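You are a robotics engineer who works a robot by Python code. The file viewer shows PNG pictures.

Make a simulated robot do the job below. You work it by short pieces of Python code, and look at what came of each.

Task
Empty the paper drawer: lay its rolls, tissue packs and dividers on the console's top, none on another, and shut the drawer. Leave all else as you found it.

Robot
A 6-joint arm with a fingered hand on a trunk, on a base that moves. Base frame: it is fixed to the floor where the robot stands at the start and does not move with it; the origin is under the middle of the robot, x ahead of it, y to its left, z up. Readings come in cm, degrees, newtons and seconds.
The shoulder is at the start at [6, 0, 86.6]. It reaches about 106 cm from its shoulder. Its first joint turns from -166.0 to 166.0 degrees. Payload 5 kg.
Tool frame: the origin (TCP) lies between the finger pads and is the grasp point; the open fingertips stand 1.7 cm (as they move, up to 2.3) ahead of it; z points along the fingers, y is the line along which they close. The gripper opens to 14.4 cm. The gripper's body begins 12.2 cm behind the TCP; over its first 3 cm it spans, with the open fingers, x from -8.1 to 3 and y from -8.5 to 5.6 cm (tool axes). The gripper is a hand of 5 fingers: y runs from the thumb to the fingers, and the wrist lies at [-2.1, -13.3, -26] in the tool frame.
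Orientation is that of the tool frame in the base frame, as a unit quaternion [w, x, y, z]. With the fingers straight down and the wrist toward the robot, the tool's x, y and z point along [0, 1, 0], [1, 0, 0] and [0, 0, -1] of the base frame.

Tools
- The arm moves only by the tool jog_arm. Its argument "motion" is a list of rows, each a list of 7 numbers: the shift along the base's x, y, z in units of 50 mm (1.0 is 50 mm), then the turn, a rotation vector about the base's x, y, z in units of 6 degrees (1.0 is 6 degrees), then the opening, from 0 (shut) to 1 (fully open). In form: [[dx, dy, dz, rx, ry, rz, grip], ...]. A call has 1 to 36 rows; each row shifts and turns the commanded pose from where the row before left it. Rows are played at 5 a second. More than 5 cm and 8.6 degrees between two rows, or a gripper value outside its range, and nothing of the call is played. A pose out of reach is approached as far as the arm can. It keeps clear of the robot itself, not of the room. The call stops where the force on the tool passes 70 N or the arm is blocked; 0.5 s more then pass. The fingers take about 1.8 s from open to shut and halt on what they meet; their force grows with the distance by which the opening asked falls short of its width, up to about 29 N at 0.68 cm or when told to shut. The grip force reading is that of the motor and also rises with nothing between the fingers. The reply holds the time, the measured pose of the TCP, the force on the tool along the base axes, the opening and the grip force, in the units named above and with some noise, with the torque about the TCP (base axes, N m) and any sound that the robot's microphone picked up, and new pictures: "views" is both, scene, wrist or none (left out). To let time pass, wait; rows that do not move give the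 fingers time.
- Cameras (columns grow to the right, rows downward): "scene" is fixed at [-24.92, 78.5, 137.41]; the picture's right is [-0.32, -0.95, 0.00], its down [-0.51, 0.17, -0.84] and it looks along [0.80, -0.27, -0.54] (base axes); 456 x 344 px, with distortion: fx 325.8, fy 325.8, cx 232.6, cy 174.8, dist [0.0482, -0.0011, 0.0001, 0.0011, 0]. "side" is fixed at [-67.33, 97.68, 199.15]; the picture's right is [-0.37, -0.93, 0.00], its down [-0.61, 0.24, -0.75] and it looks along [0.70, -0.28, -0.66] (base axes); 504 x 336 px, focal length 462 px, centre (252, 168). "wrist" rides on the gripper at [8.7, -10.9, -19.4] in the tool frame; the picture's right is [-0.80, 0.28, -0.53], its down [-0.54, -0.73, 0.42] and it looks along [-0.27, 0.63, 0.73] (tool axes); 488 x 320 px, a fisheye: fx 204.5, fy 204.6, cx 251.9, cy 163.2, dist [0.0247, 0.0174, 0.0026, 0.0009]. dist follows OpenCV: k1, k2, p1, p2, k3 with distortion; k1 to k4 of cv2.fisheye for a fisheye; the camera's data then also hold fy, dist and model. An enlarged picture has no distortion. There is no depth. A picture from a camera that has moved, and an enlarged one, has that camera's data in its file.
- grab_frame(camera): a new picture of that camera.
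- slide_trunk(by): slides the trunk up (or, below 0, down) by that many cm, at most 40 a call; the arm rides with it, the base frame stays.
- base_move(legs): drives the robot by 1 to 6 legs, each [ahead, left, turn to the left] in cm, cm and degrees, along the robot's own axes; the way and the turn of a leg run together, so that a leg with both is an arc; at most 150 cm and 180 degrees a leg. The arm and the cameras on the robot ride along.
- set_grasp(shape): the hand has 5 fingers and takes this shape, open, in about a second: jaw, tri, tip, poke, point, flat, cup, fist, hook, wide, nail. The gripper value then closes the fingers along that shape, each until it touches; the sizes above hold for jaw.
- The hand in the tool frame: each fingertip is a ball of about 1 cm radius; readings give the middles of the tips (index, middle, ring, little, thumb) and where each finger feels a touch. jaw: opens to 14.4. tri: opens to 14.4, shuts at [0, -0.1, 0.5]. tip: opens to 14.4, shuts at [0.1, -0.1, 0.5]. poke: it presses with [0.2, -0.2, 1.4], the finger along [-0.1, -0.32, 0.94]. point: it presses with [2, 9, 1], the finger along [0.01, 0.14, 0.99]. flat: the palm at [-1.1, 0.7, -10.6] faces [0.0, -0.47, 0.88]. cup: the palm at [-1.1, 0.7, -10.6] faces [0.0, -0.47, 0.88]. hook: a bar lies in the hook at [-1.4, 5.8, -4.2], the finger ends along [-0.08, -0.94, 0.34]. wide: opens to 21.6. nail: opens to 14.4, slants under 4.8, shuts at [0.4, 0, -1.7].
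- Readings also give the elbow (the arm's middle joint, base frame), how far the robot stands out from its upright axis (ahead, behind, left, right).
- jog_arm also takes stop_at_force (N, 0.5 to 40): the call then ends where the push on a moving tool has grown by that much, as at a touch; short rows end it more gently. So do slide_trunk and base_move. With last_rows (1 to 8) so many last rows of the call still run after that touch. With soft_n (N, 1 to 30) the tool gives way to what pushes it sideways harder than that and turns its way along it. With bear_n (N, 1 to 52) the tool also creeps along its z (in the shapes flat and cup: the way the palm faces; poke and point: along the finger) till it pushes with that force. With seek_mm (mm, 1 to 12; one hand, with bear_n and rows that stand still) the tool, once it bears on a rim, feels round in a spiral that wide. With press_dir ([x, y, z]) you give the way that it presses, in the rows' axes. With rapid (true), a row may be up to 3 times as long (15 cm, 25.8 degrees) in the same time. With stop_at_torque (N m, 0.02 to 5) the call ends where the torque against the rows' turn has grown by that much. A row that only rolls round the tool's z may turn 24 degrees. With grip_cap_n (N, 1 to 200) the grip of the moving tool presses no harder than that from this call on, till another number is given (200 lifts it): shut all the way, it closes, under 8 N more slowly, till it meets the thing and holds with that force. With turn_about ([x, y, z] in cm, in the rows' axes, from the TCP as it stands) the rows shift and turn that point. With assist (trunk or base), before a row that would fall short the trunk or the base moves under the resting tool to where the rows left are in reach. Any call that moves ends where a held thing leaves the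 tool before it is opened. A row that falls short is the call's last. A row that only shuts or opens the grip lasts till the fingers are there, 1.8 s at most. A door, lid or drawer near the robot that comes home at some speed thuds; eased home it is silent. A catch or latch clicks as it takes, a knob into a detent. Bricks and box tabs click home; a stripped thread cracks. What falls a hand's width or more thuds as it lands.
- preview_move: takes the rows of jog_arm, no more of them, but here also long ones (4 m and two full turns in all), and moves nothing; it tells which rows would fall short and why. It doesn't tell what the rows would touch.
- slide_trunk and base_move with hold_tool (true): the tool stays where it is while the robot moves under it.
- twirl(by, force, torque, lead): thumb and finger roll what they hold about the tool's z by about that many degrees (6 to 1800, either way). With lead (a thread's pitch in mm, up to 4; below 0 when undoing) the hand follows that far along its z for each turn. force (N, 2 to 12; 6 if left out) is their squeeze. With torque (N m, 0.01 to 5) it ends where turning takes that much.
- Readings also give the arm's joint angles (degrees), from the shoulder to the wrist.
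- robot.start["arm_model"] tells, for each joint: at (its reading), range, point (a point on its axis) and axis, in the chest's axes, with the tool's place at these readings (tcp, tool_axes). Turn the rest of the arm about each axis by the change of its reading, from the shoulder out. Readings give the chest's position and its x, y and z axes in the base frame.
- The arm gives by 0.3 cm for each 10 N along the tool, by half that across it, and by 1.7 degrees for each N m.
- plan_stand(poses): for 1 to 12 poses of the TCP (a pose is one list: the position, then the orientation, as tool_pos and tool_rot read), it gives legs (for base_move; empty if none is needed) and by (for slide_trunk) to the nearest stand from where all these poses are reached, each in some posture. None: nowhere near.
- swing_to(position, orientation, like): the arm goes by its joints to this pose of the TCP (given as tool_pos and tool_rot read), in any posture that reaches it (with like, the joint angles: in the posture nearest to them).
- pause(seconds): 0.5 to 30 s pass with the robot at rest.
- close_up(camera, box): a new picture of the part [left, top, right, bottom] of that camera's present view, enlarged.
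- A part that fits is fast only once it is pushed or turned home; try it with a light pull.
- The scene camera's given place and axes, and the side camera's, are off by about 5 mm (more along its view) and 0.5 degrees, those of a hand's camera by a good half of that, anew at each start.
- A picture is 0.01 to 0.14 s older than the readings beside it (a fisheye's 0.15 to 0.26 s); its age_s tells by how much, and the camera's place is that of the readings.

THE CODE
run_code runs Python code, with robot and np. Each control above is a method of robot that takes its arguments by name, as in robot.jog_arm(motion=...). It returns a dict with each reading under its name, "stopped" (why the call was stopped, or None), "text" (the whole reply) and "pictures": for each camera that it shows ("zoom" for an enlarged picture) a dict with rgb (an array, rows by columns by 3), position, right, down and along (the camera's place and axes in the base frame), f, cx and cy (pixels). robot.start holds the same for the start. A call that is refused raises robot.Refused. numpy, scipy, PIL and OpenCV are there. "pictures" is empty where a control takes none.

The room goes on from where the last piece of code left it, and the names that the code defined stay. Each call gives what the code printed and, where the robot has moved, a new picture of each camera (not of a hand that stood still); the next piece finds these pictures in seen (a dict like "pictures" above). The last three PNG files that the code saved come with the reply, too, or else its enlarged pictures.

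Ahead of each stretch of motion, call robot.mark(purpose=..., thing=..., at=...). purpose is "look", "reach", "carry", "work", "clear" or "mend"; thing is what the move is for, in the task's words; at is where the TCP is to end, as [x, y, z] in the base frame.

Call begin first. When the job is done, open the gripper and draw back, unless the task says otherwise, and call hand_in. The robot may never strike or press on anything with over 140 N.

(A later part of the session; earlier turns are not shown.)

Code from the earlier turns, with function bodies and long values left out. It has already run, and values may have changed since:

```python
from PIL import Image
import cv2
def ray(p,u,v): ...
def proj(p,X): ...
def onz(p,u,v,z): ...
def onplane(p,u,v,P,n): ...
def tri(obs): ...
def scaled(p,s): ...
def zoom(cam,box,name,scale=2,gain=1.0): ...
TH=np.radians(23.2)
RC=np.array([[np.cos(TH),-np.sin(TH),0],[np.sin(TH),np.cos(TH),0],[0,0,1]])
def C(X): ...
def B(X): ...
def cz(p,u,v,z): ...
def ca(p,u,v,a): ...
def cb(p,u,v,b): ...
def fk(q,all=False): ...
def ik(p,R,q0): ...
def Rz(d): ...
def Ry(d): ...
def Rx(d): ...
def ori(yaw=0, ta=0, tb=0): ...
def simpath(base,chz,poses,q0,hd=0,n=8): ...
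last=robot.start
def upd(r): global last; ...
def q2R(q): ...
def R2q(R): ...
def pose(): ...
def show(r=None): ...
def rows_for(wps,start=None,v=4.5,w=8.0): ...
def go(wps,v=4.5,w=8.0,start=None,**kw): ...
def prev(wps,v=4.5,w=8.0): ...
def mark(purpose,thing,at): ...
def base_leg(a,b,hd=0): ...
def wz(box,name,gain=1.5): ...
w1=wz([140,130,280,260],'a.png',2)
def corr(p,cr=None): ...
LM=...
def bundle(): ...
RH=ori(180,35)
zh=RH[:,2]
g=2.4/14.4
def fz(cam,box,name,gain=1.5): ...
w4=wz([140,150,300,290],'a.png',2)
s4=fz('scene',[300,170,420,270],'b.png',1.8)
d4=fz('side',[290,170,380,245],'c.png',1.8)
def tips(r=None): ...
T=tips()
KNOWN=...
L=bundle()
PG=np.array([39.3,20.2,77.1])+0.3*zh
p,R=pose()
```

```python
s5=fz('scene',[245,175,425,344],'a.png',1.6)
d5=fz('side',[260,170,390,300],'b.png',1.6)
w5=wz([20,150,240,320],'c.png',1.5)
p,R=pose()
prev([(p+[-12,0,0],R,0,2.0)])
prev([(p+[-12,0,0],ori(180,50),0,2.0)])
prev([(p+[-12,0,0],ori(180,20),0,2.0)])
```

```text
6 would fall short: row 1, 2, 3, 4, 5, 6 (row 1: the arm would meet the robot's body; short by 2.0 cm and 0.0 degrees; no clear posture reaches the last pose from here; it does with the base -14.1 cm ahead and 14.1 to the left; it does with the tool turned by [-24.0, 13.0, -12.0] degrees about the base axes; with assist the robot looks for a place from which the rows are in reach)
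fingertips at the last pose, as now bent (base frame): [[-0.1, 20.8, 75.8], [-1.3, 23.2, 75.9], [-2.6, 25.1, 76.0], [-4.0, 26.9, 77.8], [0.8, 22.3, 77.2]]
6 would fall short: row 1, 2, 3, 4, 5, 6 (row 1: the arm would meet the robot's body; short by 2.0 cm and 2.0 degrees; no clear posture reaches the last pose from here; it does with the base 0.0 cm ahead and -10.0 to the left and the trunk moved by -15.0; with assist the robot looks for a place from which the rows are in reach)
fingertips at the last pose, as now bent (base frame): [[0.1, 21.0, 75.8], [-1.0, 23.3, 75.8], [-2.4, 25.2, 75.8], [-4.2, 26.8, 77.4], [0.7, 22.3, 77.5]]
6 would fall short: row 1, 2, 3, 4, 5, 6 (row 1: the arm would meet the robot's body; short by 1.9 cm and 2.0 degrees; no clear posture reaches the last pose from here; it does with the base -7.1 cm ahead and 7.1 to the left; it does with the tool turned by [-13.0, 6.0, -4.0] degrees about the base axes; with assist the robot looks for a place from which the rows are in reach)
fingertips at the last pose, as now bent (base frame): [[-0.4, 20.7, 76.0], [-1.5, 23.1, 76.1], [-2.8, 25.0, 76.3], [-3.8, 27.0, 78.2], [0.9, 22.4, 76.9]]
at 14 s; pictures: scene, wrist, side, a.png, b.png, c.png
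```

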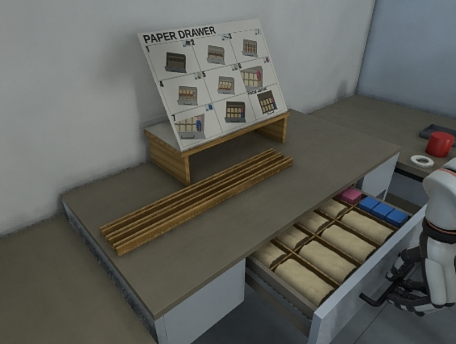

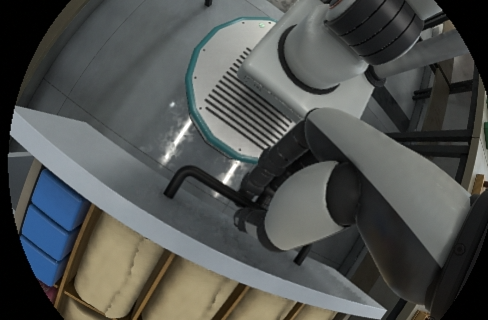

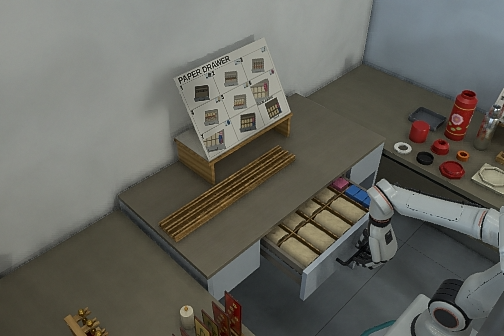

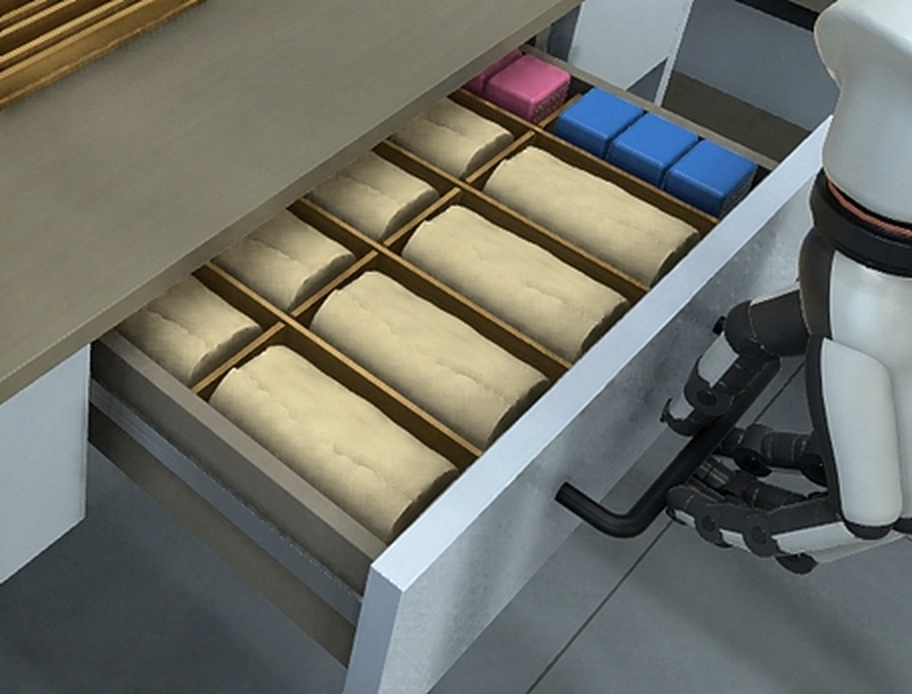

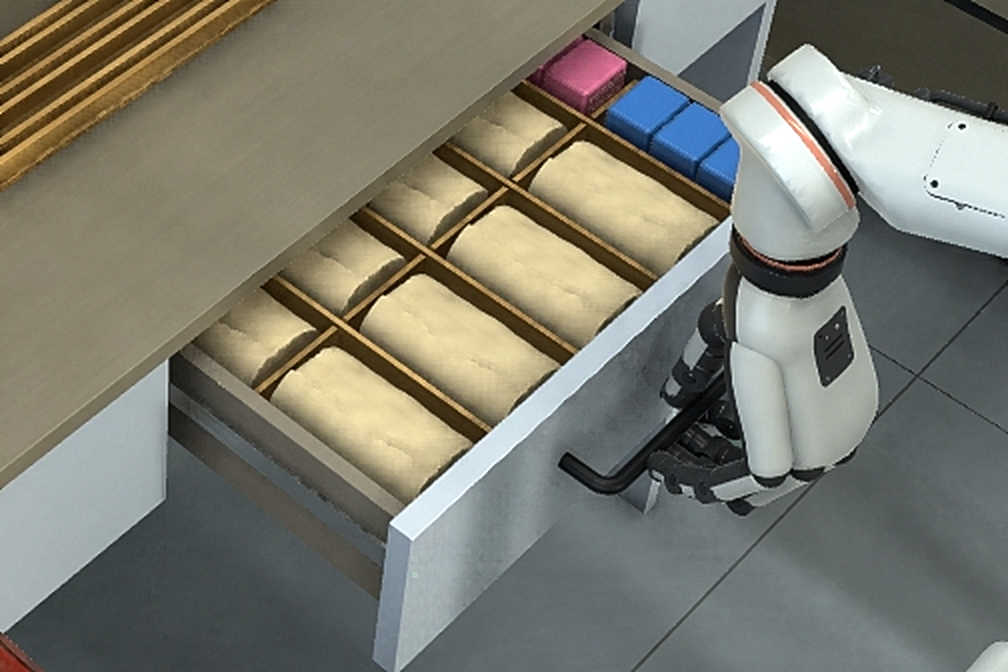

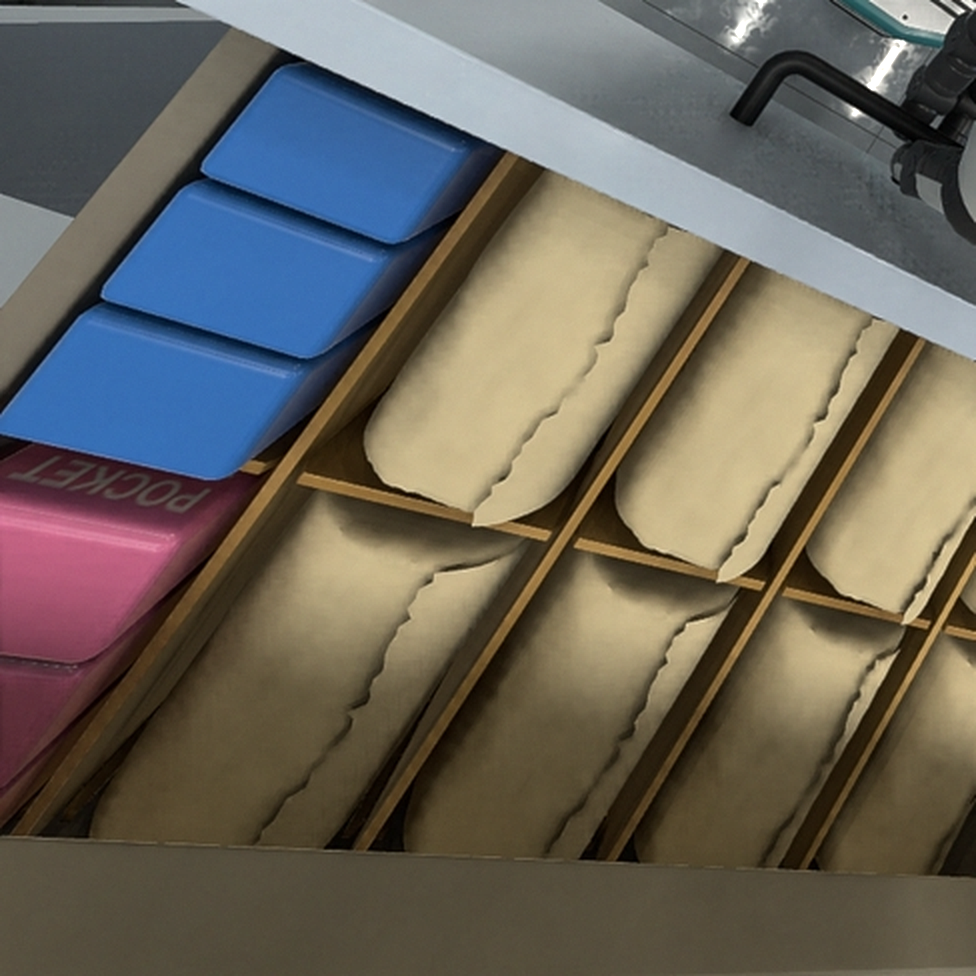

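```python
ch=C([*last['robot x, y, heading'][:2],0]); hd=last['robot x, y, heading'][2]-np.degrees(TH); print(ch,hd)
leg=base_leg(ch[0]-14,ch[1],hd); print(leg)
mark('work','paper drawer',p+[-14,0,0])
r=upd(robot.base_move(legs=[leg],stop_at_force=9)); show(); print(r['fingertips'],C([*last['robot x, y, heading'][:2],0]))
```

```text
[-17.89  20.48   0.  ] -0.8000000000000007
[-13.998635336130254, -0.19547052474803195, 0.0]
t 19.9 stopped stopped in leg 1: the force on the tool changed by as much as was asked; the commanded pose now lies on the row's line, as far along as the tool got | tcp [ 8.74 20.27 76.37] y [-0.82 -0.02 -0.58] z [ 0.58  0.01 -0.82] | F [ 3.83 -0.45 -0.2 ] T [0.05 0.02 0.3 ] | w 0.16 gf 28.8
   q [-4.3, -25.2, 0.0, 131.7, -26.7, 89.7, 156.1] chest [-30.18  20.48  79.57]
   > touch: [[0.94, 0.53, -0.54], [-1.61, 0.39, -0.3], [-3.91, 0.44, -0.43], [-6.04, 0.44, -1.24], [0.04, -0.46, -0.49]]
   > stopped in leg 1: the force on the tool changed by as much as was asked; the commanded pose now lies on the row's line, as far along as the tool got
[[0.92, 0.76, 0.58], [-1.57, 0.8, 0.35], [-3.94, 1.27, -0.01], [-6.0, 0.77, -1.78], [0.12, -0.95, 0.3]] [-30.72  20.62   0.  ]
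at 20 s; pictures: scene, wrist, side
```

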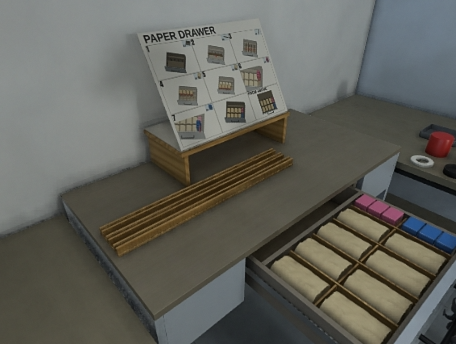

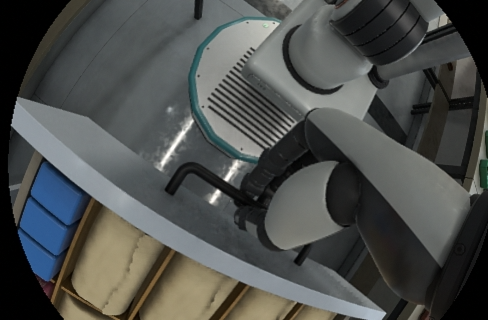

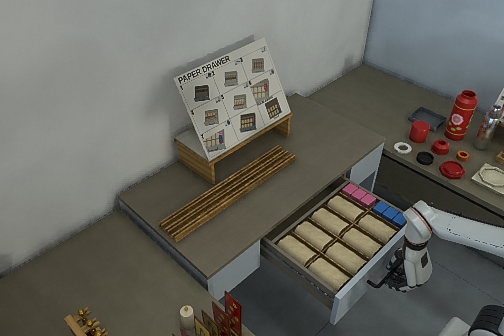

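```python
s6=fz('scene',[340,185,456,275],'a.png',1.6)
d6=fz('side',[270,175,410,305],'b.png',1.5)
w6=wz([20,150,240,320],'c.png',1.5)
```

```text
at 20 s; pictures: a.png, b.png, c.png
```

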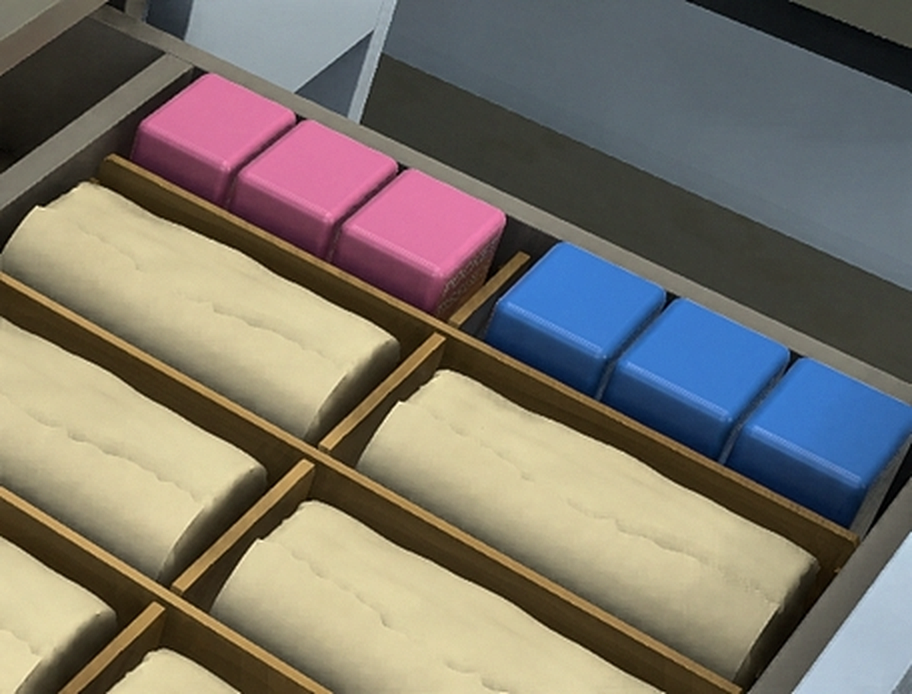

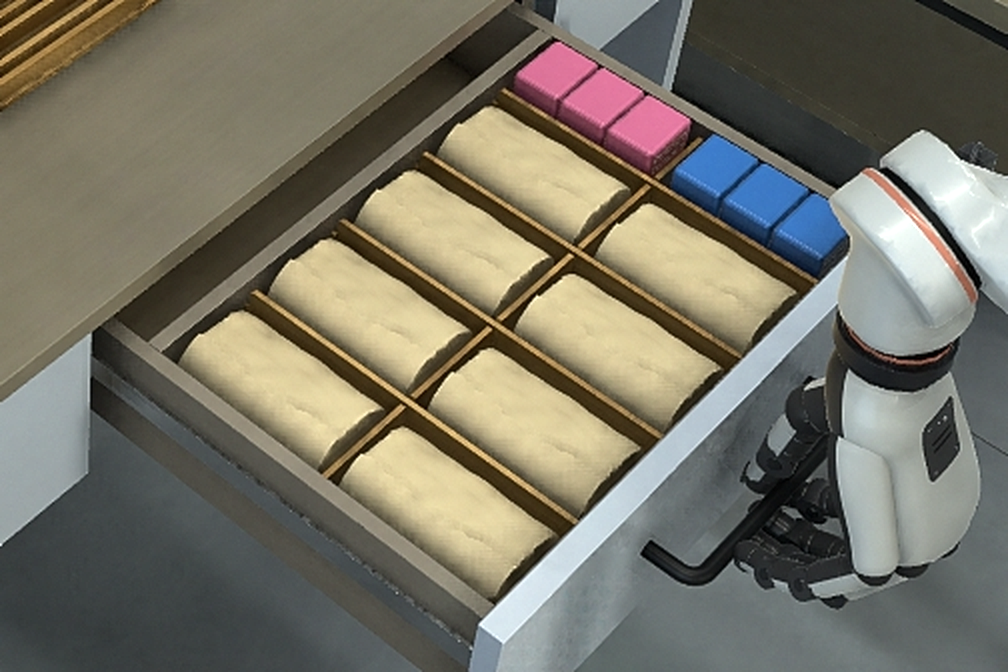

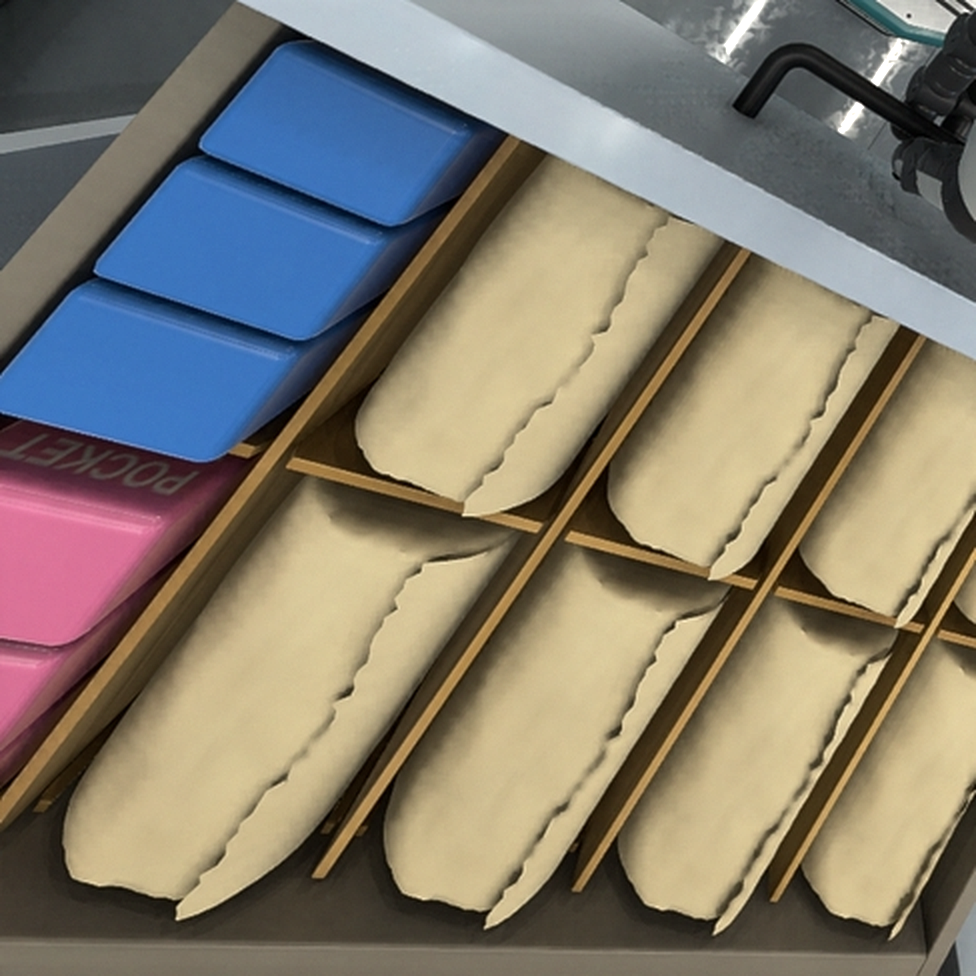

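```python
s7=fz('scene',[245,205,425,344],'a.png',1.6)
w7=wz([150,220,400,320],'b.png',1.5)
w8=wz([20,190,140,320],'c.png',1.5)
```

```text
at 20 s; pictures: a.png, b.png, c.png
```

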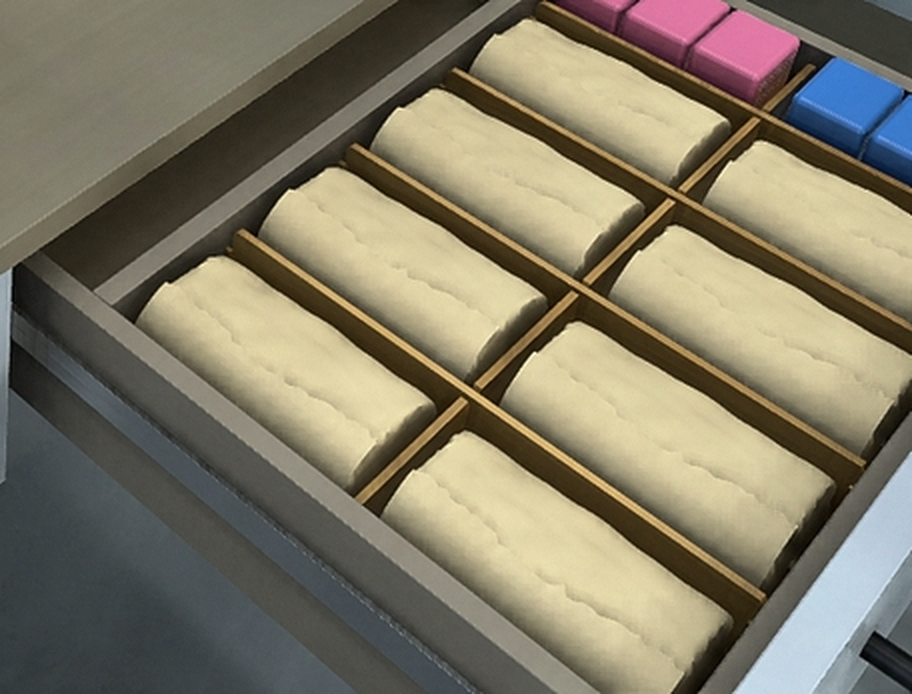

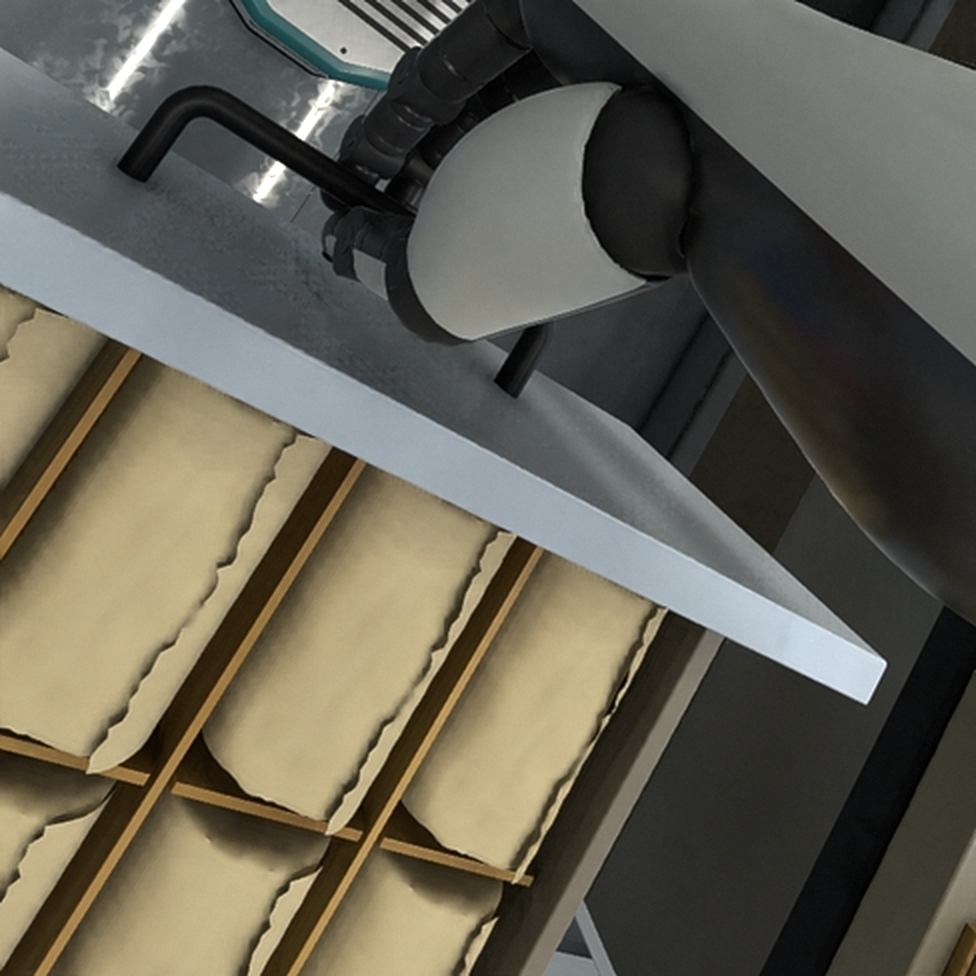

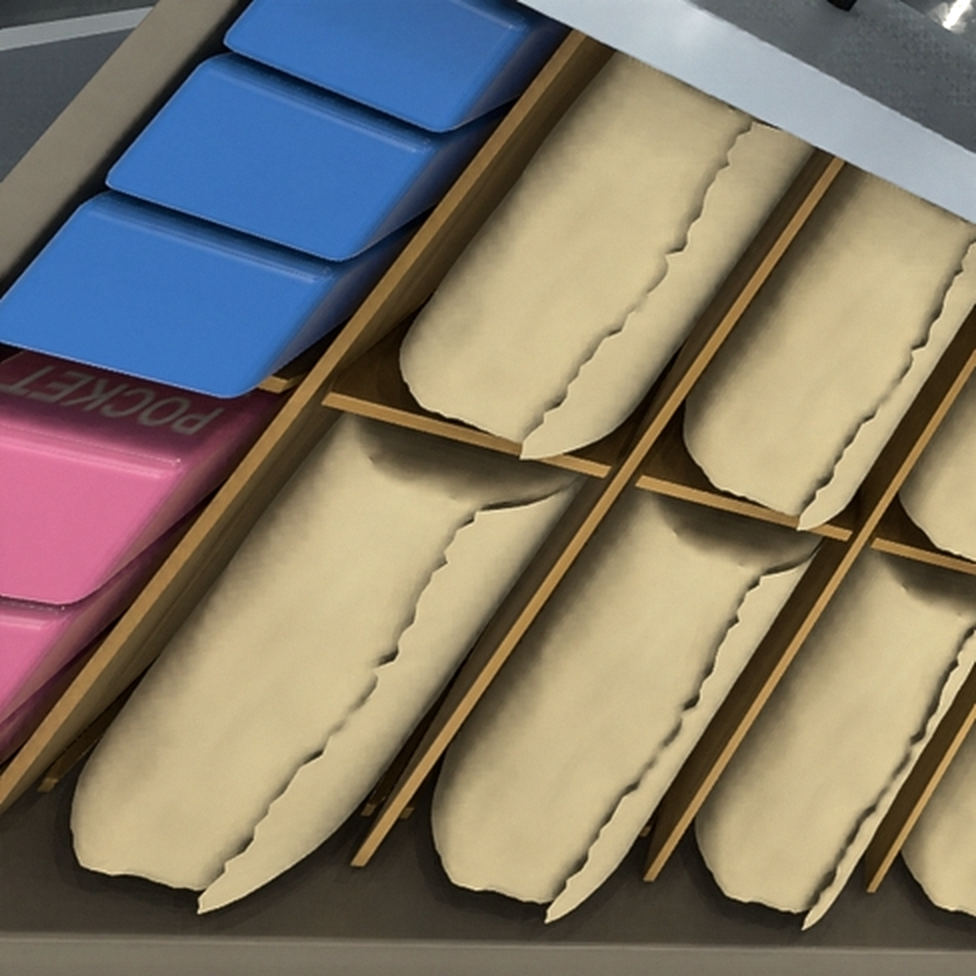

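```python
def T3(*obs):
    X,e=tri([(corr(p),u,v) for p,u,v in obs]); return C(X),e
def Z(p,u,v,z): return cz(corr(p),u,v,z)
def A_(p,u,v,a): return ca(corr(p),u,v,a)
def B_(p,u,v,b): return cb(corr(p),u,v,b)
print('x1',T3((s6,447,330),(d6,654,181),(w6,277,455)))
print('x2',T3((s6,317,456),(d6,575,250),(w6,556,530),(s7,675,196)))
print('x3',T3((s6,168,597),(d6,493,324),(w6,766,588),(s7,580,288)))
print('x4',T3((d6,407,402),(s7,469,392),(w6,931,631),(w7,372,837)))
print('far2',T3((s7,454,70),(w6,318,877),(d6,426,153)))
print('far3',T3((s7,354,146),(w6,578,889),(d6,342,221)))
print('far4',T3((s7,241,232),(w6,776,899),(d6,256,291)))
print('front corner',T3((d6,500,643),(w7,886,662)),T3((d6,479,624),(w7,866,703)))
print('blue3 corner (far-left)',T3((s6,497,302),(w6,222,458),(d6,673,170)))
print('blue near-left of 3',T3((s6,601,360),(w6,287,347),(d6,716,198)))
print('pink near-left',T3((s6,441,277),(w6,157,520),(d6,650,155)))
print('roll tip R1 back',T3((s6,37,208),(w6,177,918),(s7,497,35)))
print('roll tip F1 back',T3((s6,400,403),(w6,464,514),(s7,730,157)))
print('roll tip F2 back',T3((s6,257,539),(w6,711,578),(s7,638,247)))
```

```text
x1 (array([27.92,  6.06, 79.52]), [0.17, 0.04, 0.2])
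x2 (array([27.95, 15.16, 79.49]), [0.16, 0.05, 0.24, 0.11])
x3 (array([27.91, 24.26, 79.59]), [0.13, 0.07, 0.25, 0.11])
x4 (array([27.93, 33.31, 79.7 ]), [0.1, 0.11, 0.13, 0.09])
far2 (array([40.71, 15.14, 79.67]), [0.18, 0.27, 0.1])
far3 (array([40.71, 24.22, 79.68]), [0.15, 0.25, 0.12])
far4 (array([40.62, 33.25, 79.77]), [0.18, 0.2, 0.03])
front corner (array([11.69, 46.05, 84.2 ]), [0.05, 0.05]) (array([13.32, 45.91, 84.25]), [0.02, 0.02])
blue3 corner (far-left) (array([26.98,  5.34, 80.82]), [0.1, 0.14, 0.13])
blue near-left of 3 (array([23.65,  4.89, 80.36]), [0.23, 0.37, 0.25])
pink near-left (array([29.01,  5.08, 80.69]), [0.22, 0.32, 0.15])
roll tip R1 back (array([40.28, 12.03, 80.64]), [0.17, 0.3, 0.13])
roll tip F1 back (array([26.98, 11.98, 80.59]), [0.22, 0.19, 0.03])
roll tip F2 back (array([26.94, 21.15, 80.68]), [0.14, 0.14, 0.02])
at 20 s; pictures: none, as the robot has not moved
```

```python
def projN(p,X):
    X=X-np.array(p['position']); c=np.stack([X@p['right'],X@p['down'],X@p['along']],-1)
    f=p['f']; fy=p.get('fy',f); m=p.get('model')
    if m=='fisheye':
        r=np.hypot(c[...,0],c[...,1])+1e-9; th=np.arctan2(r,c[...,2]); k=p['dist']
        rd=th*(1+k[0]*th**2+k[1]*th**4+k[2]*th**6+k[3]*th**8); x,y=c[...,0]/r*rd,c[...,1]/r*rd
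    else:
        zz=np.where(c[...,2]>1e-3,c[...,2],1e-3); x,y=c[...,0]/zz,c[...,1]/zz
        if m=='radial':
            k1,k2,p1,p2,k3=p['dist']; r2=x*x+y*y; q=1+k1*r2+k2*r2*r2+k3*r2**3
            x,y=x*q+2*p1*x*y+p2*(r2+2*x*x), y*q+p1*(r2+2*y*y)+2*p2*x*y
    return f*x+p['cx'],fy*y+p['cy']
def ortho(p,z,ar,br,name=None,s=None,gain=1.5,grid=2,marks=()):
    p=corr(p); s=s or min(950/(ar[1]-ar[0]),950/(br[1]-br[0]))
    H=int((ar[1]-ar[0])*s); W=int((br[1]-br[0])*s)
    aa,bb=np.meshgrid(ar[1]-np.arange(H)/s,br[1]-np.arange(W)/s,indexing='ij')
    X=np.stack([aa,bb,np.full_like(aa,z)],-1)@RC.T
    u,v=projN(p,X)
    im=cv2.remap(p['rgb'],u.astype(np.float32),v.astype(np.float32),cv2.INTER_CUBIC)
    im=np.clip(im*float(gain),0,255).astype(np.uint8); ov=im.copy()
    for a in range(int(np.ceil(ar[0]/grid))*grid,int(ar[1])+1,grid):
        y=int(round((ar[1]-a)*s)); cv2.line(ov,(0,y),(W,y),(0,255,255),1)
    for b in range(int(np.ceil(br[0]/grid))*grid,int(br[1])+1,grid):
        x=int(round((br[1]-b)*s)); cv2.line(ov,(x,0),(x,H),(0,255,255),1)
    im=cv2.addWeighted(im,.75,ov,.25,0)
    for a in range(int(np.ceil(ar[0]/grid))*grid,int(ar[1])+1,grid):
        cv2.putText(im,str(a),(2,int((ar[1]-a)*s)+4),0,.45,(255,255,0),1,cv2.LINE_AA)
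    for b in range(int(np.ceil(br[0]/grid))*grid,int(br[1])+1,grid):
        cv2.putText(im,str(b),(int((br[1]-b)*s)-8,H-4),0,.45,(255,255,0),1,cv2.LINE_AA)
    for a,b in marks: cv2.drawMarker(im,(int((br[1]-b)*s),int((ar[1]-a)*s)),(255,0,0),0,12,1)
    if name: Image.fromarray(im).save(name)
    return im
ortho(d6,81.0,(10,46),(-4,46),'a.png')
ortho(s6,81.0,(12,44),(-4,20),'b.png')
ortho(w6,81.0,(12,44),(-4,24),'c.png')
print('wall right inner top',Z(s6,530,225,81),Z(w6,140,190,81))
print('partition/left wall corner',T3((s7,93,290),(d6,147,341)))
```

```text
wall right inner top [27.9   0.71 81.  ] [20.71 -0.26 81.  ]
partition/left wall corner (array([42.84, 41.23, 79.53]), [0.06, 0.06])
at 20 s; pictures: a.png, b.png, c.png
```

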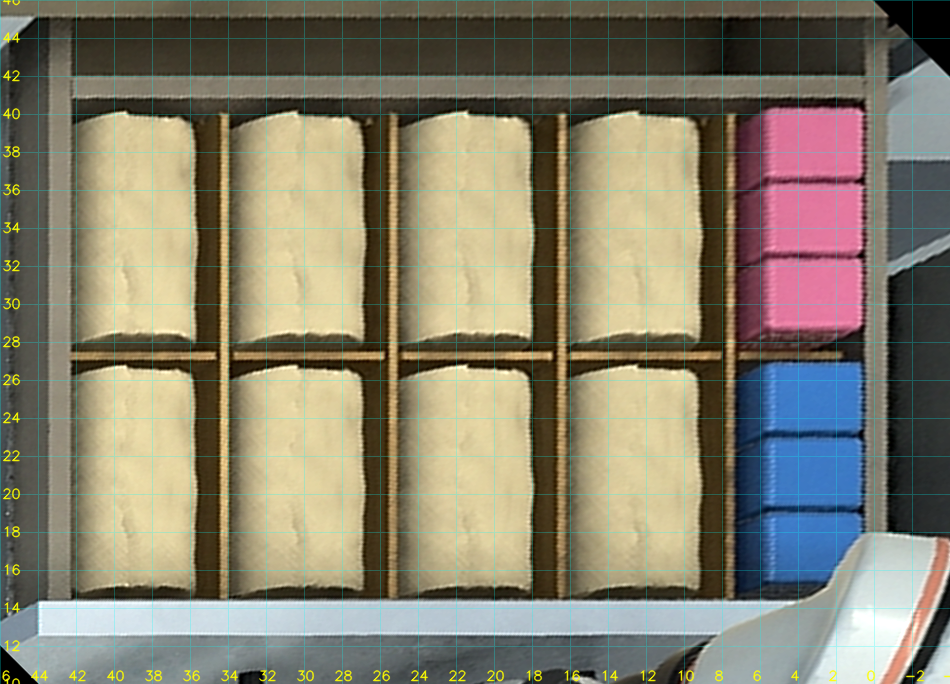

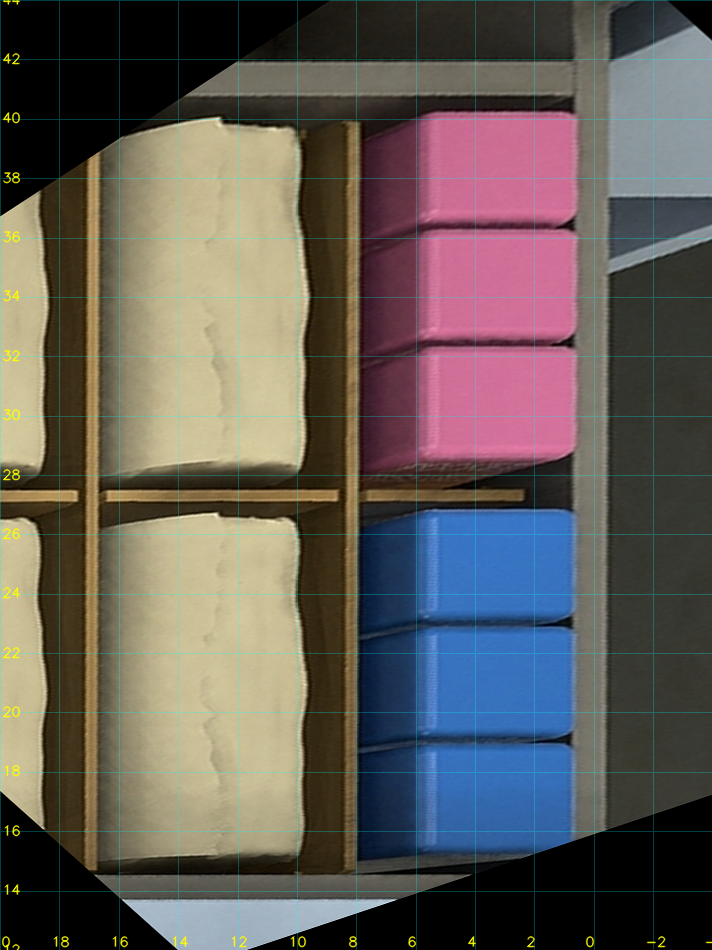

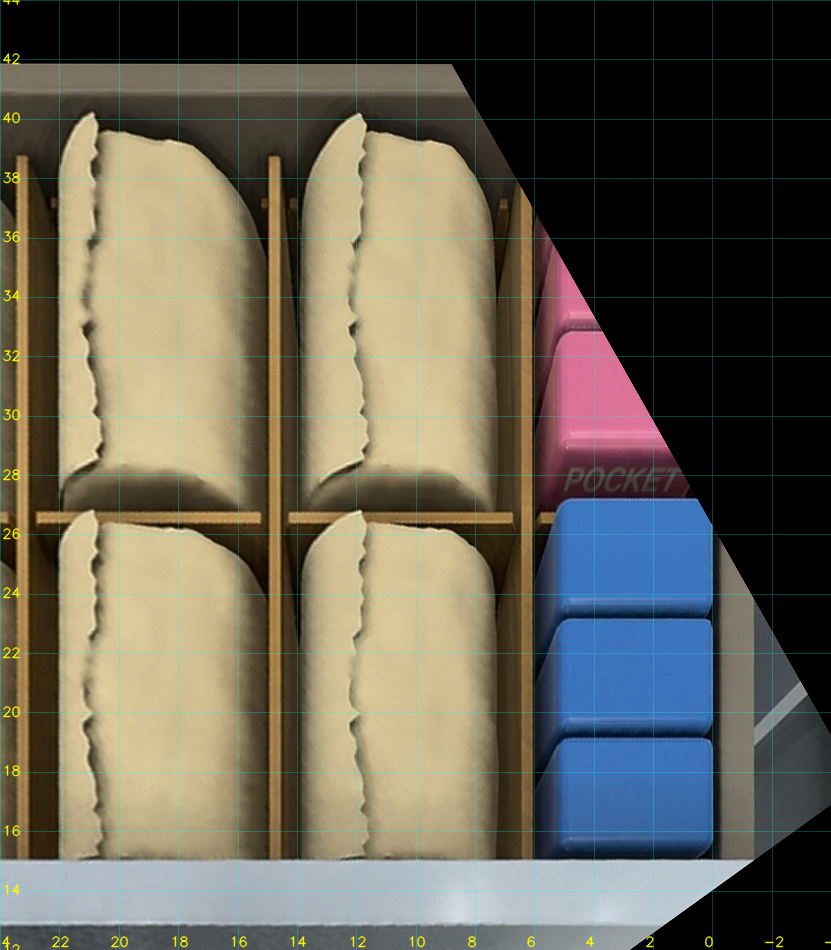

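```python
def prevlong(wps,start=None):
    rows=rows_for(wps,start,30,45)
    r=robot.preview_move(motion=rows); return len(rows),r['text'].split('\n')[0][:330]
p,R=pose(); chn=C(last['chest position']); print(chn)
def test(base,chz,seq):
    off=np.array([chn[0]-base[0],chn[1]-base[1],chn[2]-chz])
    wps=[(p+[2,0,16],R,.2),(p+[5,0,18],ori(-90),.2)]+[(np.array(q)+off,Rq,.2) for q,Rq in seq]
    return prevlong(wps)
for base in [(-12,20),(-15,20)]:
  for chz in (79.5,86,95):
    print('==',base,chz)
    for nm,seq in {
     'front roll2 -90':[((21,19.7,95),ori(-90)),((21,19.7,77.5),ori(-90))],
     'front roll1 -90':[((21,10.6,95),ori(-90)),((21,10.6,77.5),ori(-90))],
     'pack -90':[((17,2.5,95),ori(-90)),((17,2.5,81),ori(-90))],
     'front roll3 +90':[((30,28.7,95),ori(0)),((21,28.7,95),ori(90)),((21,28.7,77.5),ori(90))],
     'LB':[((50,40,100),ori(0)),((80,56.5,91),ori(0,45))],
     'RB':[((50,0,100),ori(0)),((82,-13,91),ori(0,45))],
     'roll far':[((50,0,100),ori(-90,10)),((64.5,-20,92),ori(-90,12))],
     }.items(): print('  ',nm,test(base,chz,seq))
```

```text
[-30.18  20.48  79.57]
== (-12, 20) 79.5
   front roll2 -90 (6, "would fall short: row 5, 6 (row 5: the arm would meet the robot's body; short by 0.7 cm and 0.0 degrees; the last pose is in reach with the trunk moved by 5.0 cm; with assist the robot looks for a place from which the rows are in reach)")
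   front roll1 -90 (6, "would fall short: row 5, 6 (row 5: the arm would meet the robot's body; short by 4.5 cm and 0.0 degrees; no clear posture reaches the last pose from here; it does with the base -7.1 cm ahead and 7.1 to the left; it does with the tool turned by [-14.0, 6.0, 0.0] degrees about the base axes; with assist the robot looks for a place")
   pack -90 (6, "would fall short: row 5, 6 (row 5: the arm would meet the robot's body; short by 12.0 cm and 0.0 degrees; no clear posture reaches the last pose from here; it does with the base -7.1 cm ahead and 7.1 to the left; it does with the tool turned by [-28.0, 11.0, 0.0] degrees about the base axes; with assist the robot looks for a pla")
   front roll3 +90 (9, "would fall short: row 6, 7, 8, 9 (row 6: the arm would meet the robot's body; short by 4.7 cm and 47.0 degrees; another posture of the arm reaches the last pose; with assist the robot looks for a place from which the rows are in reach)")
   LB (8, 'every row is in reach')
   RB (8, 'every row is in reach')
   roll far (6, 'would fall short: row 6 (row 6: the arm is stretched; short by 2.5 cm and 0.0 degrees; the last pose is in reach with the trunk moved by 5.0 cm; with assist the robot looks for a place from which the rows are in reach)')
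== (-12, 20) 86
   front roll2 -90 (6, "would fall short: row 5, 6 (row 5: the arm would meet the robot's body; short by 1.9 cm and 0.0 degrees; another posture of the arm reaches the last pose; with assist the robot looks for a place from which the rows are in reach)")
   front roll1 -90 (6, "would fall short: row 5, 6 (row 5: the arm would meet the robot's body; short by 5.5 cm and 0.0 degrees; the last pose is in reach with the trunk moved by 35.0 cm; with assist the robot looks for a place from which the rows are in reach)")
   pack -90 (6, "would fall short: row 5, 6 (row 5: the arm would meet the robot's body; short by 12.9 cm and 0.0 degrees; no clear posture reaches the last pose from here; it does with the base -7.1 cm ahead and 7.1 to the left; it does with the tool turned by [-6.0, 14.0, 0.0] degrees about the base axes; with assist the robot looks for a plac")
   front roll3 +90 (9, "would fall short: row 5, 6, 7, 8, 9 (row 5: the arm would meet the robot's body; short by 0.4 cm and 4.0 degrees; another posture of the arm reaches the last pose; with assist the robot looks for a place from which the rows are in reach)")
   LB (8, 'every row is in reach')
   RB (8, 'every row is in reach')
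   roll far (6, 'every row is in reach')
== (-12, 20) 95
   front roll2 -90 (6, "would fall short: row 5, 6 (row 5: the arm would meet the robot's body; short by 2.1 cm and 0.0 degrees; the last pose is in reach with the trunk moved by -5.0 cm; with assist the robot looks for a place from which the rows are in reach)")
   front roll1 -90 (6, "would fall short: row 5, 6 (row 5: the arm would meet the robot's body; short by 7.6 cm and 0.0 degrees; the last pose is in reach with the trunk moved by 25.0 cm; with assist the robot looks for a place from which the rows are in reach)")
   pack -90 (6, "would fall short: row 5, 6 (row 5: the arm would meet the robot's body; short by 15.3 cm and 0.0 degrees; the last pose is in reach with the trunk moved by 35.0 cm; with assist the robot looks for a place from which the rows are in reach)")
   front roll3 +90 (9, "would fall short: row 5, 6, 7, 8, 9 (row 5: the arm would meet the robot's body; short by 1.0 cm and 5.0 degrees; another posture of the arm reaches the last pose; with assist the robot looks for a place from which the rows are in reach)")
   LB (8, 'every row is in reach')
   RB (8, 'every row is in reach')
   roll far (6, 'every row is in reach')
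== (-15, 20) 79.5
   front roll2 -90 (6, 'every row is in reach')
   front roll1 -90 (6, "would fall short: row 5, 6 (row 5: the arm would meet the robot's body; short by 1.1 cm and 0.0 degrees; the last pose is in reach with the trunk moved by 5.0 cm; with assist the robot looks for a place from which the rows are in reach)")
   pack -90 (6, "would fall short: row 5, 6 (row 5: the arm would meet the robot's body; short by 8.4 cm and 0.0 degrees; no clear posture reaches the last pose from here; it does with the base -7.1 cm ahead and 7.1 to the left; it does with the tool turned by [-14.0, 6.0, 0.0] degrees about the base axes; with assist the robot looks for a place")
   front roll3 +90 (9, "would fall short: row 6, 7, 8, 9 (row 6: the arm would meet the robot's body; short by 3.8 cm and 38.0 degrees; another posture of the arm reaches the last pose; with assist the robot looks for a place from which the rows are in reach)")
   LB (8, 'every row is in reach')
   RB (8, 'every row is in reach')
   roll far (6, 'would fall short: row 6 (row 6: the arm is stretched; short by 7.7 cm and 0.0 degrees; the last pose is in reach with the trunk moved by 10.0 cm; with assist the robot looks for a place from which the rows are in reach)')
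== (-15, 20) 86
   front roll2 -90 (6, 'every row is in reach')
   front roll1 -90 (6, "would fall short: row 5, 6 (row 5: the arm would meet the robot's body; short by 2.2 cm and 0.0 degrees; another posture of the arm reaches the last pose; with assist the robot looks for a place from which the rows are in reach)")
   pack -90 (6, "would fall short: row 5, 6 (row 5: the arm would meet the robot's body; short by 9.7 cm and 0.0 degrees; no clear posture reaches the last pose from here; it does with the base -7.1 cm ahead and 7.1 to the left; it does with the tool turned by [-14.0, 6.0, 0.0] degrees about the base axes; with assist the robot looks for a place")
   front roll3 +90 (9, "would fall short: row 6, 7, 8, 9 (row 6: the arm would meet the robot's body; short by 4.9 cm and 42.0 degrees; another posture of the arm reaches the last pose; with assist the robot looks for a place from which the rows are in reach)")
   LB (8, 'every row is in reach')
   RB (8, 'every row is in reach')
   roll far (6, 'would fall short: row 6 (row 6: the arm is stretched; short by 1.7 cm and 0.0 degrees; the last pose is in reach with the trunk moved by 5.0 cm; with assist the robot looks for a place from which the rows are in reach)')
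== (-15, 20) 95
   front roll2 -90 (6, 'every row is in reach')
   front roll1 -90 (6, "would fall short: row 5, 6 (row 5: the arm would meet the robot's body; short by 2.6 cm and 0.0 degrees; the last pose is in reach with the trunk moved by -5.0 cm; with assist the robot looks for a place from which the rows are in reach)")
   pack -90 (6, "would fall short: row 5, 6 (row 5: the arm would meet the robot's body; short by 11.9 cm and 0.0 degrees; the last pose is in reach with the trunk moved by 30.0 cm; with assist the robot looks for a place from which the rows are in reach)")
   front roll3 +90 (9, "would fall short: row 6, 7, 8, 9 (row 6: the arm would meet the robot's body; short by 8.2 cm and 43.0 degrees; another posture of the arm reaches the last pose; with assist the robot looks for a place from which the rows are in reach)")
   LB (8, 'every row is in reach')
   RB (8, 'every row is in reach')
   roll far (7, 'every row is in reach')
at 20 s; pictures: scene, wrist, side
```

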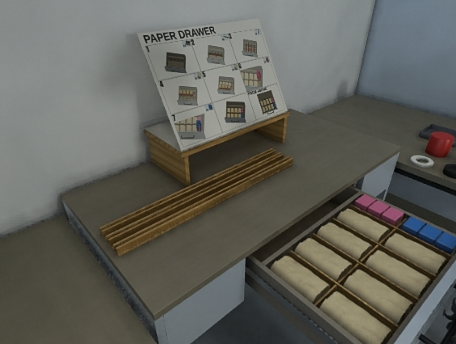

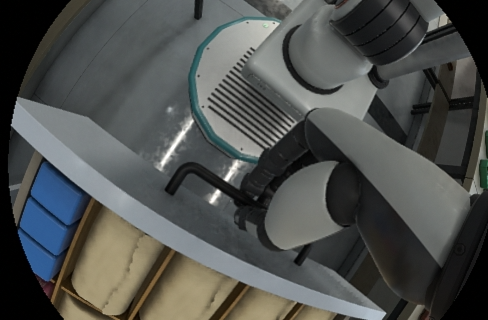

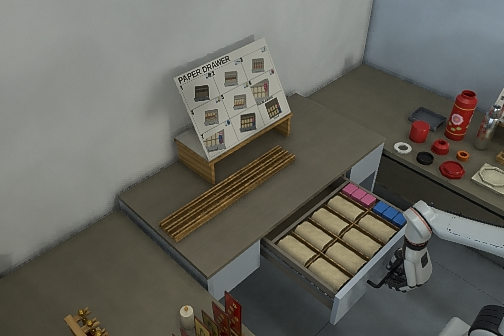

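```python
def test(base,chz,hd,seq,pre=None):
    chn=C(last['chest position']); hc=last['robot x, y, heading'][2]-np.degrees(TH)
    Rr=Rz(hc-hd); o=np.array([base[0],base[1],chz])
    wps=list(pre or [])+[(chn+Rr@(np.array(q)-o),Rr@Rq,.2) for q,Rq in seq]
    n,t=prevlong(wps)
    return 'ok' if t.startswith('every') else t[17:t.find(';',t.find('short by'))]
PRE=[(p+[2,0,16],R,.2),(p+[12,0,18],ori(-90),.2)]
SEQ={
     'roll2':[((21,19.7,93),ori(-90)),((21,19.7,77.5),ori(-90))],
     'roll1':[((21,10.6,93),ori(-90)),((21,10.6,77.5),ori(-90))],
     'roll4':[((21,37.8,93),ori(-90)),((21,37.8,77.5),ori(-90))],
     'pack':[((17,2.5,98),ori(-90)),((17,2.5,81),ori(-90))],
     'LB':[((50,40,100),ori(0)),((80,56.5,91),ori(0,45))],
     'RB':[((50,0,100),ori(0)),((82,-13,91),ori(0,45))],
     'far':[((50,0,100),ori(-90,10)),((64.5,-20,92),ori(-90,12))],
     'packplace':[((45,50,100),ori(-90)),((55,62,94),ori(-90))],
     }
for base,chz,hd in [((-13,22),83,-30),((-13,22),83,-45),((-15,22),92,-35),((-16,10),86,0),((-15,14),83,-30)]:
    print('==',base,chz,hd)
    for nm,seq in SEQ.items(): print('  ',nm,test(base,chz,hd,seq,PRE))
```

```text
== (-13, 22) 83 -30
   roll2 ok
   roll1  row 5, 6 (row 5: the arm would meet the robot's body; short by 1.6 cm and 3.0 degrees
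   roll4 ok
   pack  row 5, 6 (row 5: the arm would meet the robot's body; short by 4.5 cm and 8.0 degrees
   LB ok
   RB ok
   far  row 6 (row 6: the arm is stretched; short by 1.6 cm and 0.0 degrees
   packplace  row 6, 7 (row 6: joint 5 at its end (1 is at the shoulder); short by 20.5 cm and 11.0 degrees
== (-13, 22) 83 -45
   roll2 ok
   roll1 ok
   roll4 ok
   pack  row 5, 6 (row 5: the arm would meet the robot's body; short by 4.4 cm and 11.0 degrees
   LB ok
   RB ok
   far  row 7 (row 7: the arm is stretched; short by 2.0 cm and 0.0 degrees
   packplace  row 6, 7, 8 (row 6: joint 5 at its end (1 is at the shoulder); short by 4.6 cm and 3.0 degrees
== (-15, 22) 92 -35
   roll2 ok
   roll1 ok
   roll4 ok
   pack  row 5, 6 (row 5: the arm would meet the robot's body; short by 4.1 cm and 8.0 degrees
   LB ok
   RB ok
   far ok
   packplace  row 7, 8 (row 7: joint 5 at its end (1 is at the shoulder); short by 6.2 cm and 3.0 degrees
== (-16, 10) 86 0
   roll2 ok
   roll1 ok
   roll4 ok
   pack  row 5, 6 (row 5: the arm would meet the robot's body; short by 4.2 cm and 0.0 degrees
   LB  row 8 (row 8: the arm is stretched; short by 1.5 cm and 2.0 degrees
   RB ok
   far ok
   packplace  row 6, 7 (row 6: joint 5 at its end (1 is at the shoulder); short by 19.3 cm and 0.0 degrees
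== (-15, 14) 83 -30
   roll2 ok
   roll1 ok
   roll4 ok
   pack  row 5, 6 (row 5: the arm would meet the robot's body; short by 3.4 cm and 5.0 degrees
   LB  row 9 (row 9: the arm is stretched; short by 1.2 cm and 1.0 degrees
   RB ok
   far  row 6 (row 6: the arm is stretched; short by 0.6 cm and 0.0 degrees
   packplace  row 6, 7, 8 (row 6: joint 5 at its end (1 is at the shoulder); short by 9.6 cm and 4.0 degrees
at 20 s; pictures: scene, wrist, side
```

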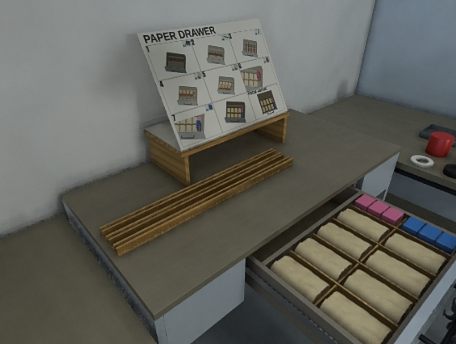

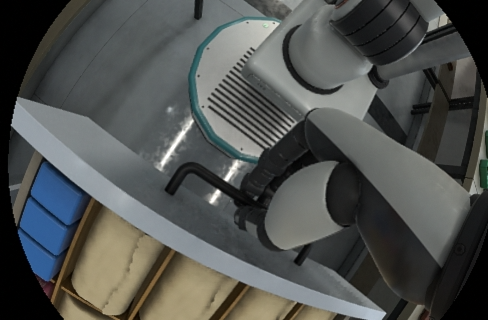

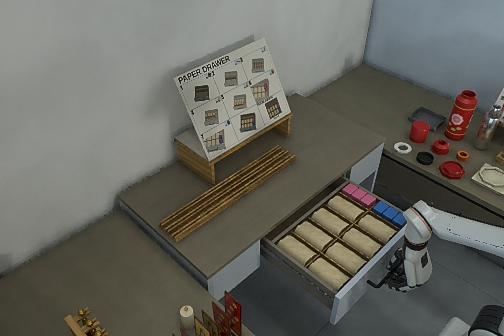

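```python
p,R=pose()
mark('clear','paper drawer handle',p+[-0.8,0,13])
go([(p,R,g),(p+[-0.8,0,1.5],R,g,1.8),(p+[-0.8,0,4],R,g)])
r=upd(robot.slide_trunk(by=10)); show()
mark('reach','divider',[30,15.15,90])
go([((14.6,15.15,91),ori(-90),g)],w=8.4)
r=upd(robot.set_grasp(shape='nail')); show(); print(r['fingertips'])
leg=base_leg(-15.5,20.5,0); print(leg)
r=upd(robot.base_move(legs=[leg])); show(); print(r['fingertips'],C([*last['robot x, y, heading'][:2],0]))
```

```text
t 21.5 stopped None | tcp [ 8.54 20.25 76.71] y [-0.82 -0.01 -0.57] z [ 0.57 -0.   -0.82] | F [-1.83 -0.2   0.5 ] T [ 0.   -0.02 -0.04] | w 2.45 gf 0.0
   q [-4.5, -25.5, 0.0, 131.6, -27.0, 90.4, 156.8] chest [-30.22  20.48  79.56]
   > touch: [-, -, -, -, [0.47, -3.38, 0.82]]
   > out of reach, approached as far as the arm can: row 2 (row 2: the arm would meet the robot's body; short by 1.5 cm and 0.0 degrees)
   > joints allow a turn about the tool's z of: [20.0, 0.0]
t 23.3 stopped None | tcp [ 8.55 20.14 86.6 ] y [-0.82 -0.01 -0.57] z [ 0.57 -0.   -0.82] | F [-0.49 -0.12  0.2 ] T [ 0.02 -0.04  0.02] | w 2.45 gf 0.1
   q [-4.4, -25.4, 0.0, 131.6, -27.0, 90.4, 156.6] chest [-30.34  20.53  89.57]
t 26.3 stopped None | tcp [14.73 15.34 91.21] y [ 0. -1.  0.] z [-0. -0. -1.] | F [-0.47  0.42  0.1 ] T [0.02 0.01 0.02] | w 2.41 gf 0.1
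   q [-12.9, -10.5, 0.0, 117.0, -67.8, 101.7, 78.0] chest [-30.31  20.53  89.57]
   > joints allow a turn about the tool's z of: [140.0, -40.0]
t 27.2 stopped None | tcp [14.73 15.37 91.21] y [ 0. -1.  0.] z [-0.01 -0.   -1.  ] | F [ 0.   0.  -0.3] T [0.01 0.02 0.  ] | w 13.04 gf 0.1
   q [-13.0, -10.4, 0.0, 116.9, -67.9, 101.8, 77.9] chest [-30.31  20.53  89.57]
[[0.05, 7.97, 0.4], [-1.31, -0.54, -6.57], [-3.62, -1.0, -7.61], [-5.19, -1.08, -8.19], [-0.03, -8.16, 0.29]]
[15.212535155427167, -0.03621422950849435, 0.5999999999999979]
t 28.9 stopped None | tcp [29.79 15.65 91.19] y [ 0.01 -1.    0.  ] z [-0.01 -0.   -1.  ] | F [-0.47 -1.1  -0.6 ] T [ 0.05 -0.01 -0.01] | w 13.2 gf 0.1
   q [-13.0, -10.5, 0.0, 116.9, -67.8, 101.8, 77.9] chest [-15.22  20.51  89.7 ]
[[0.05, 8.11, 0.44], [-1.31, -0.56, -6.73], [-3.59, -0.96, -7.91], [-5.21, -1.09, -8.7], [-0.01, -8.29, 0.25]] [-15.49  20.34   0.  ]
at 29 s; pictures: scene, wrist, side
```

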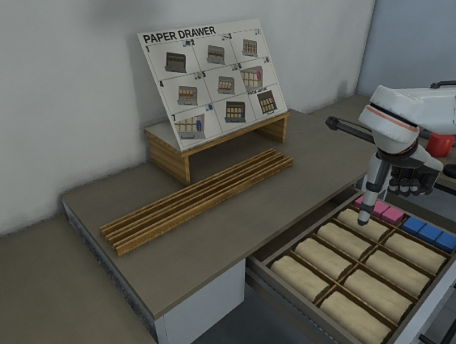

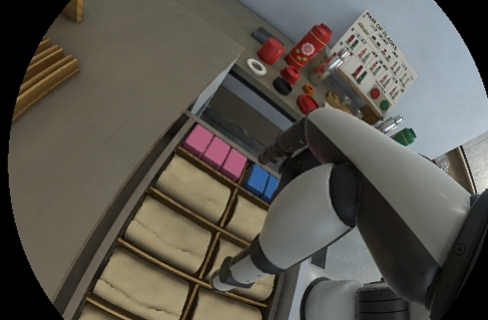

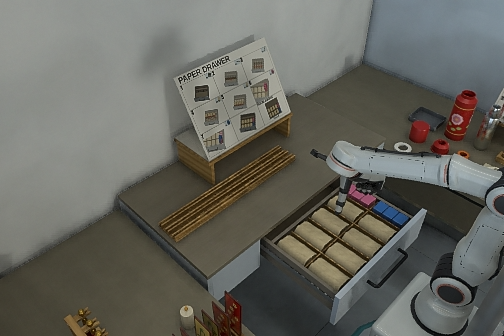

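```python
w9=wz([100,110,290,300],'a.png',1.5)
w10=wz([170,110,280,210],'b.png',1.5)
s8=fz('scene',[245,170,456,344],'c.png',1.6)
```

```text
at 32 s; pictures: a.png, b.png, c.png
```

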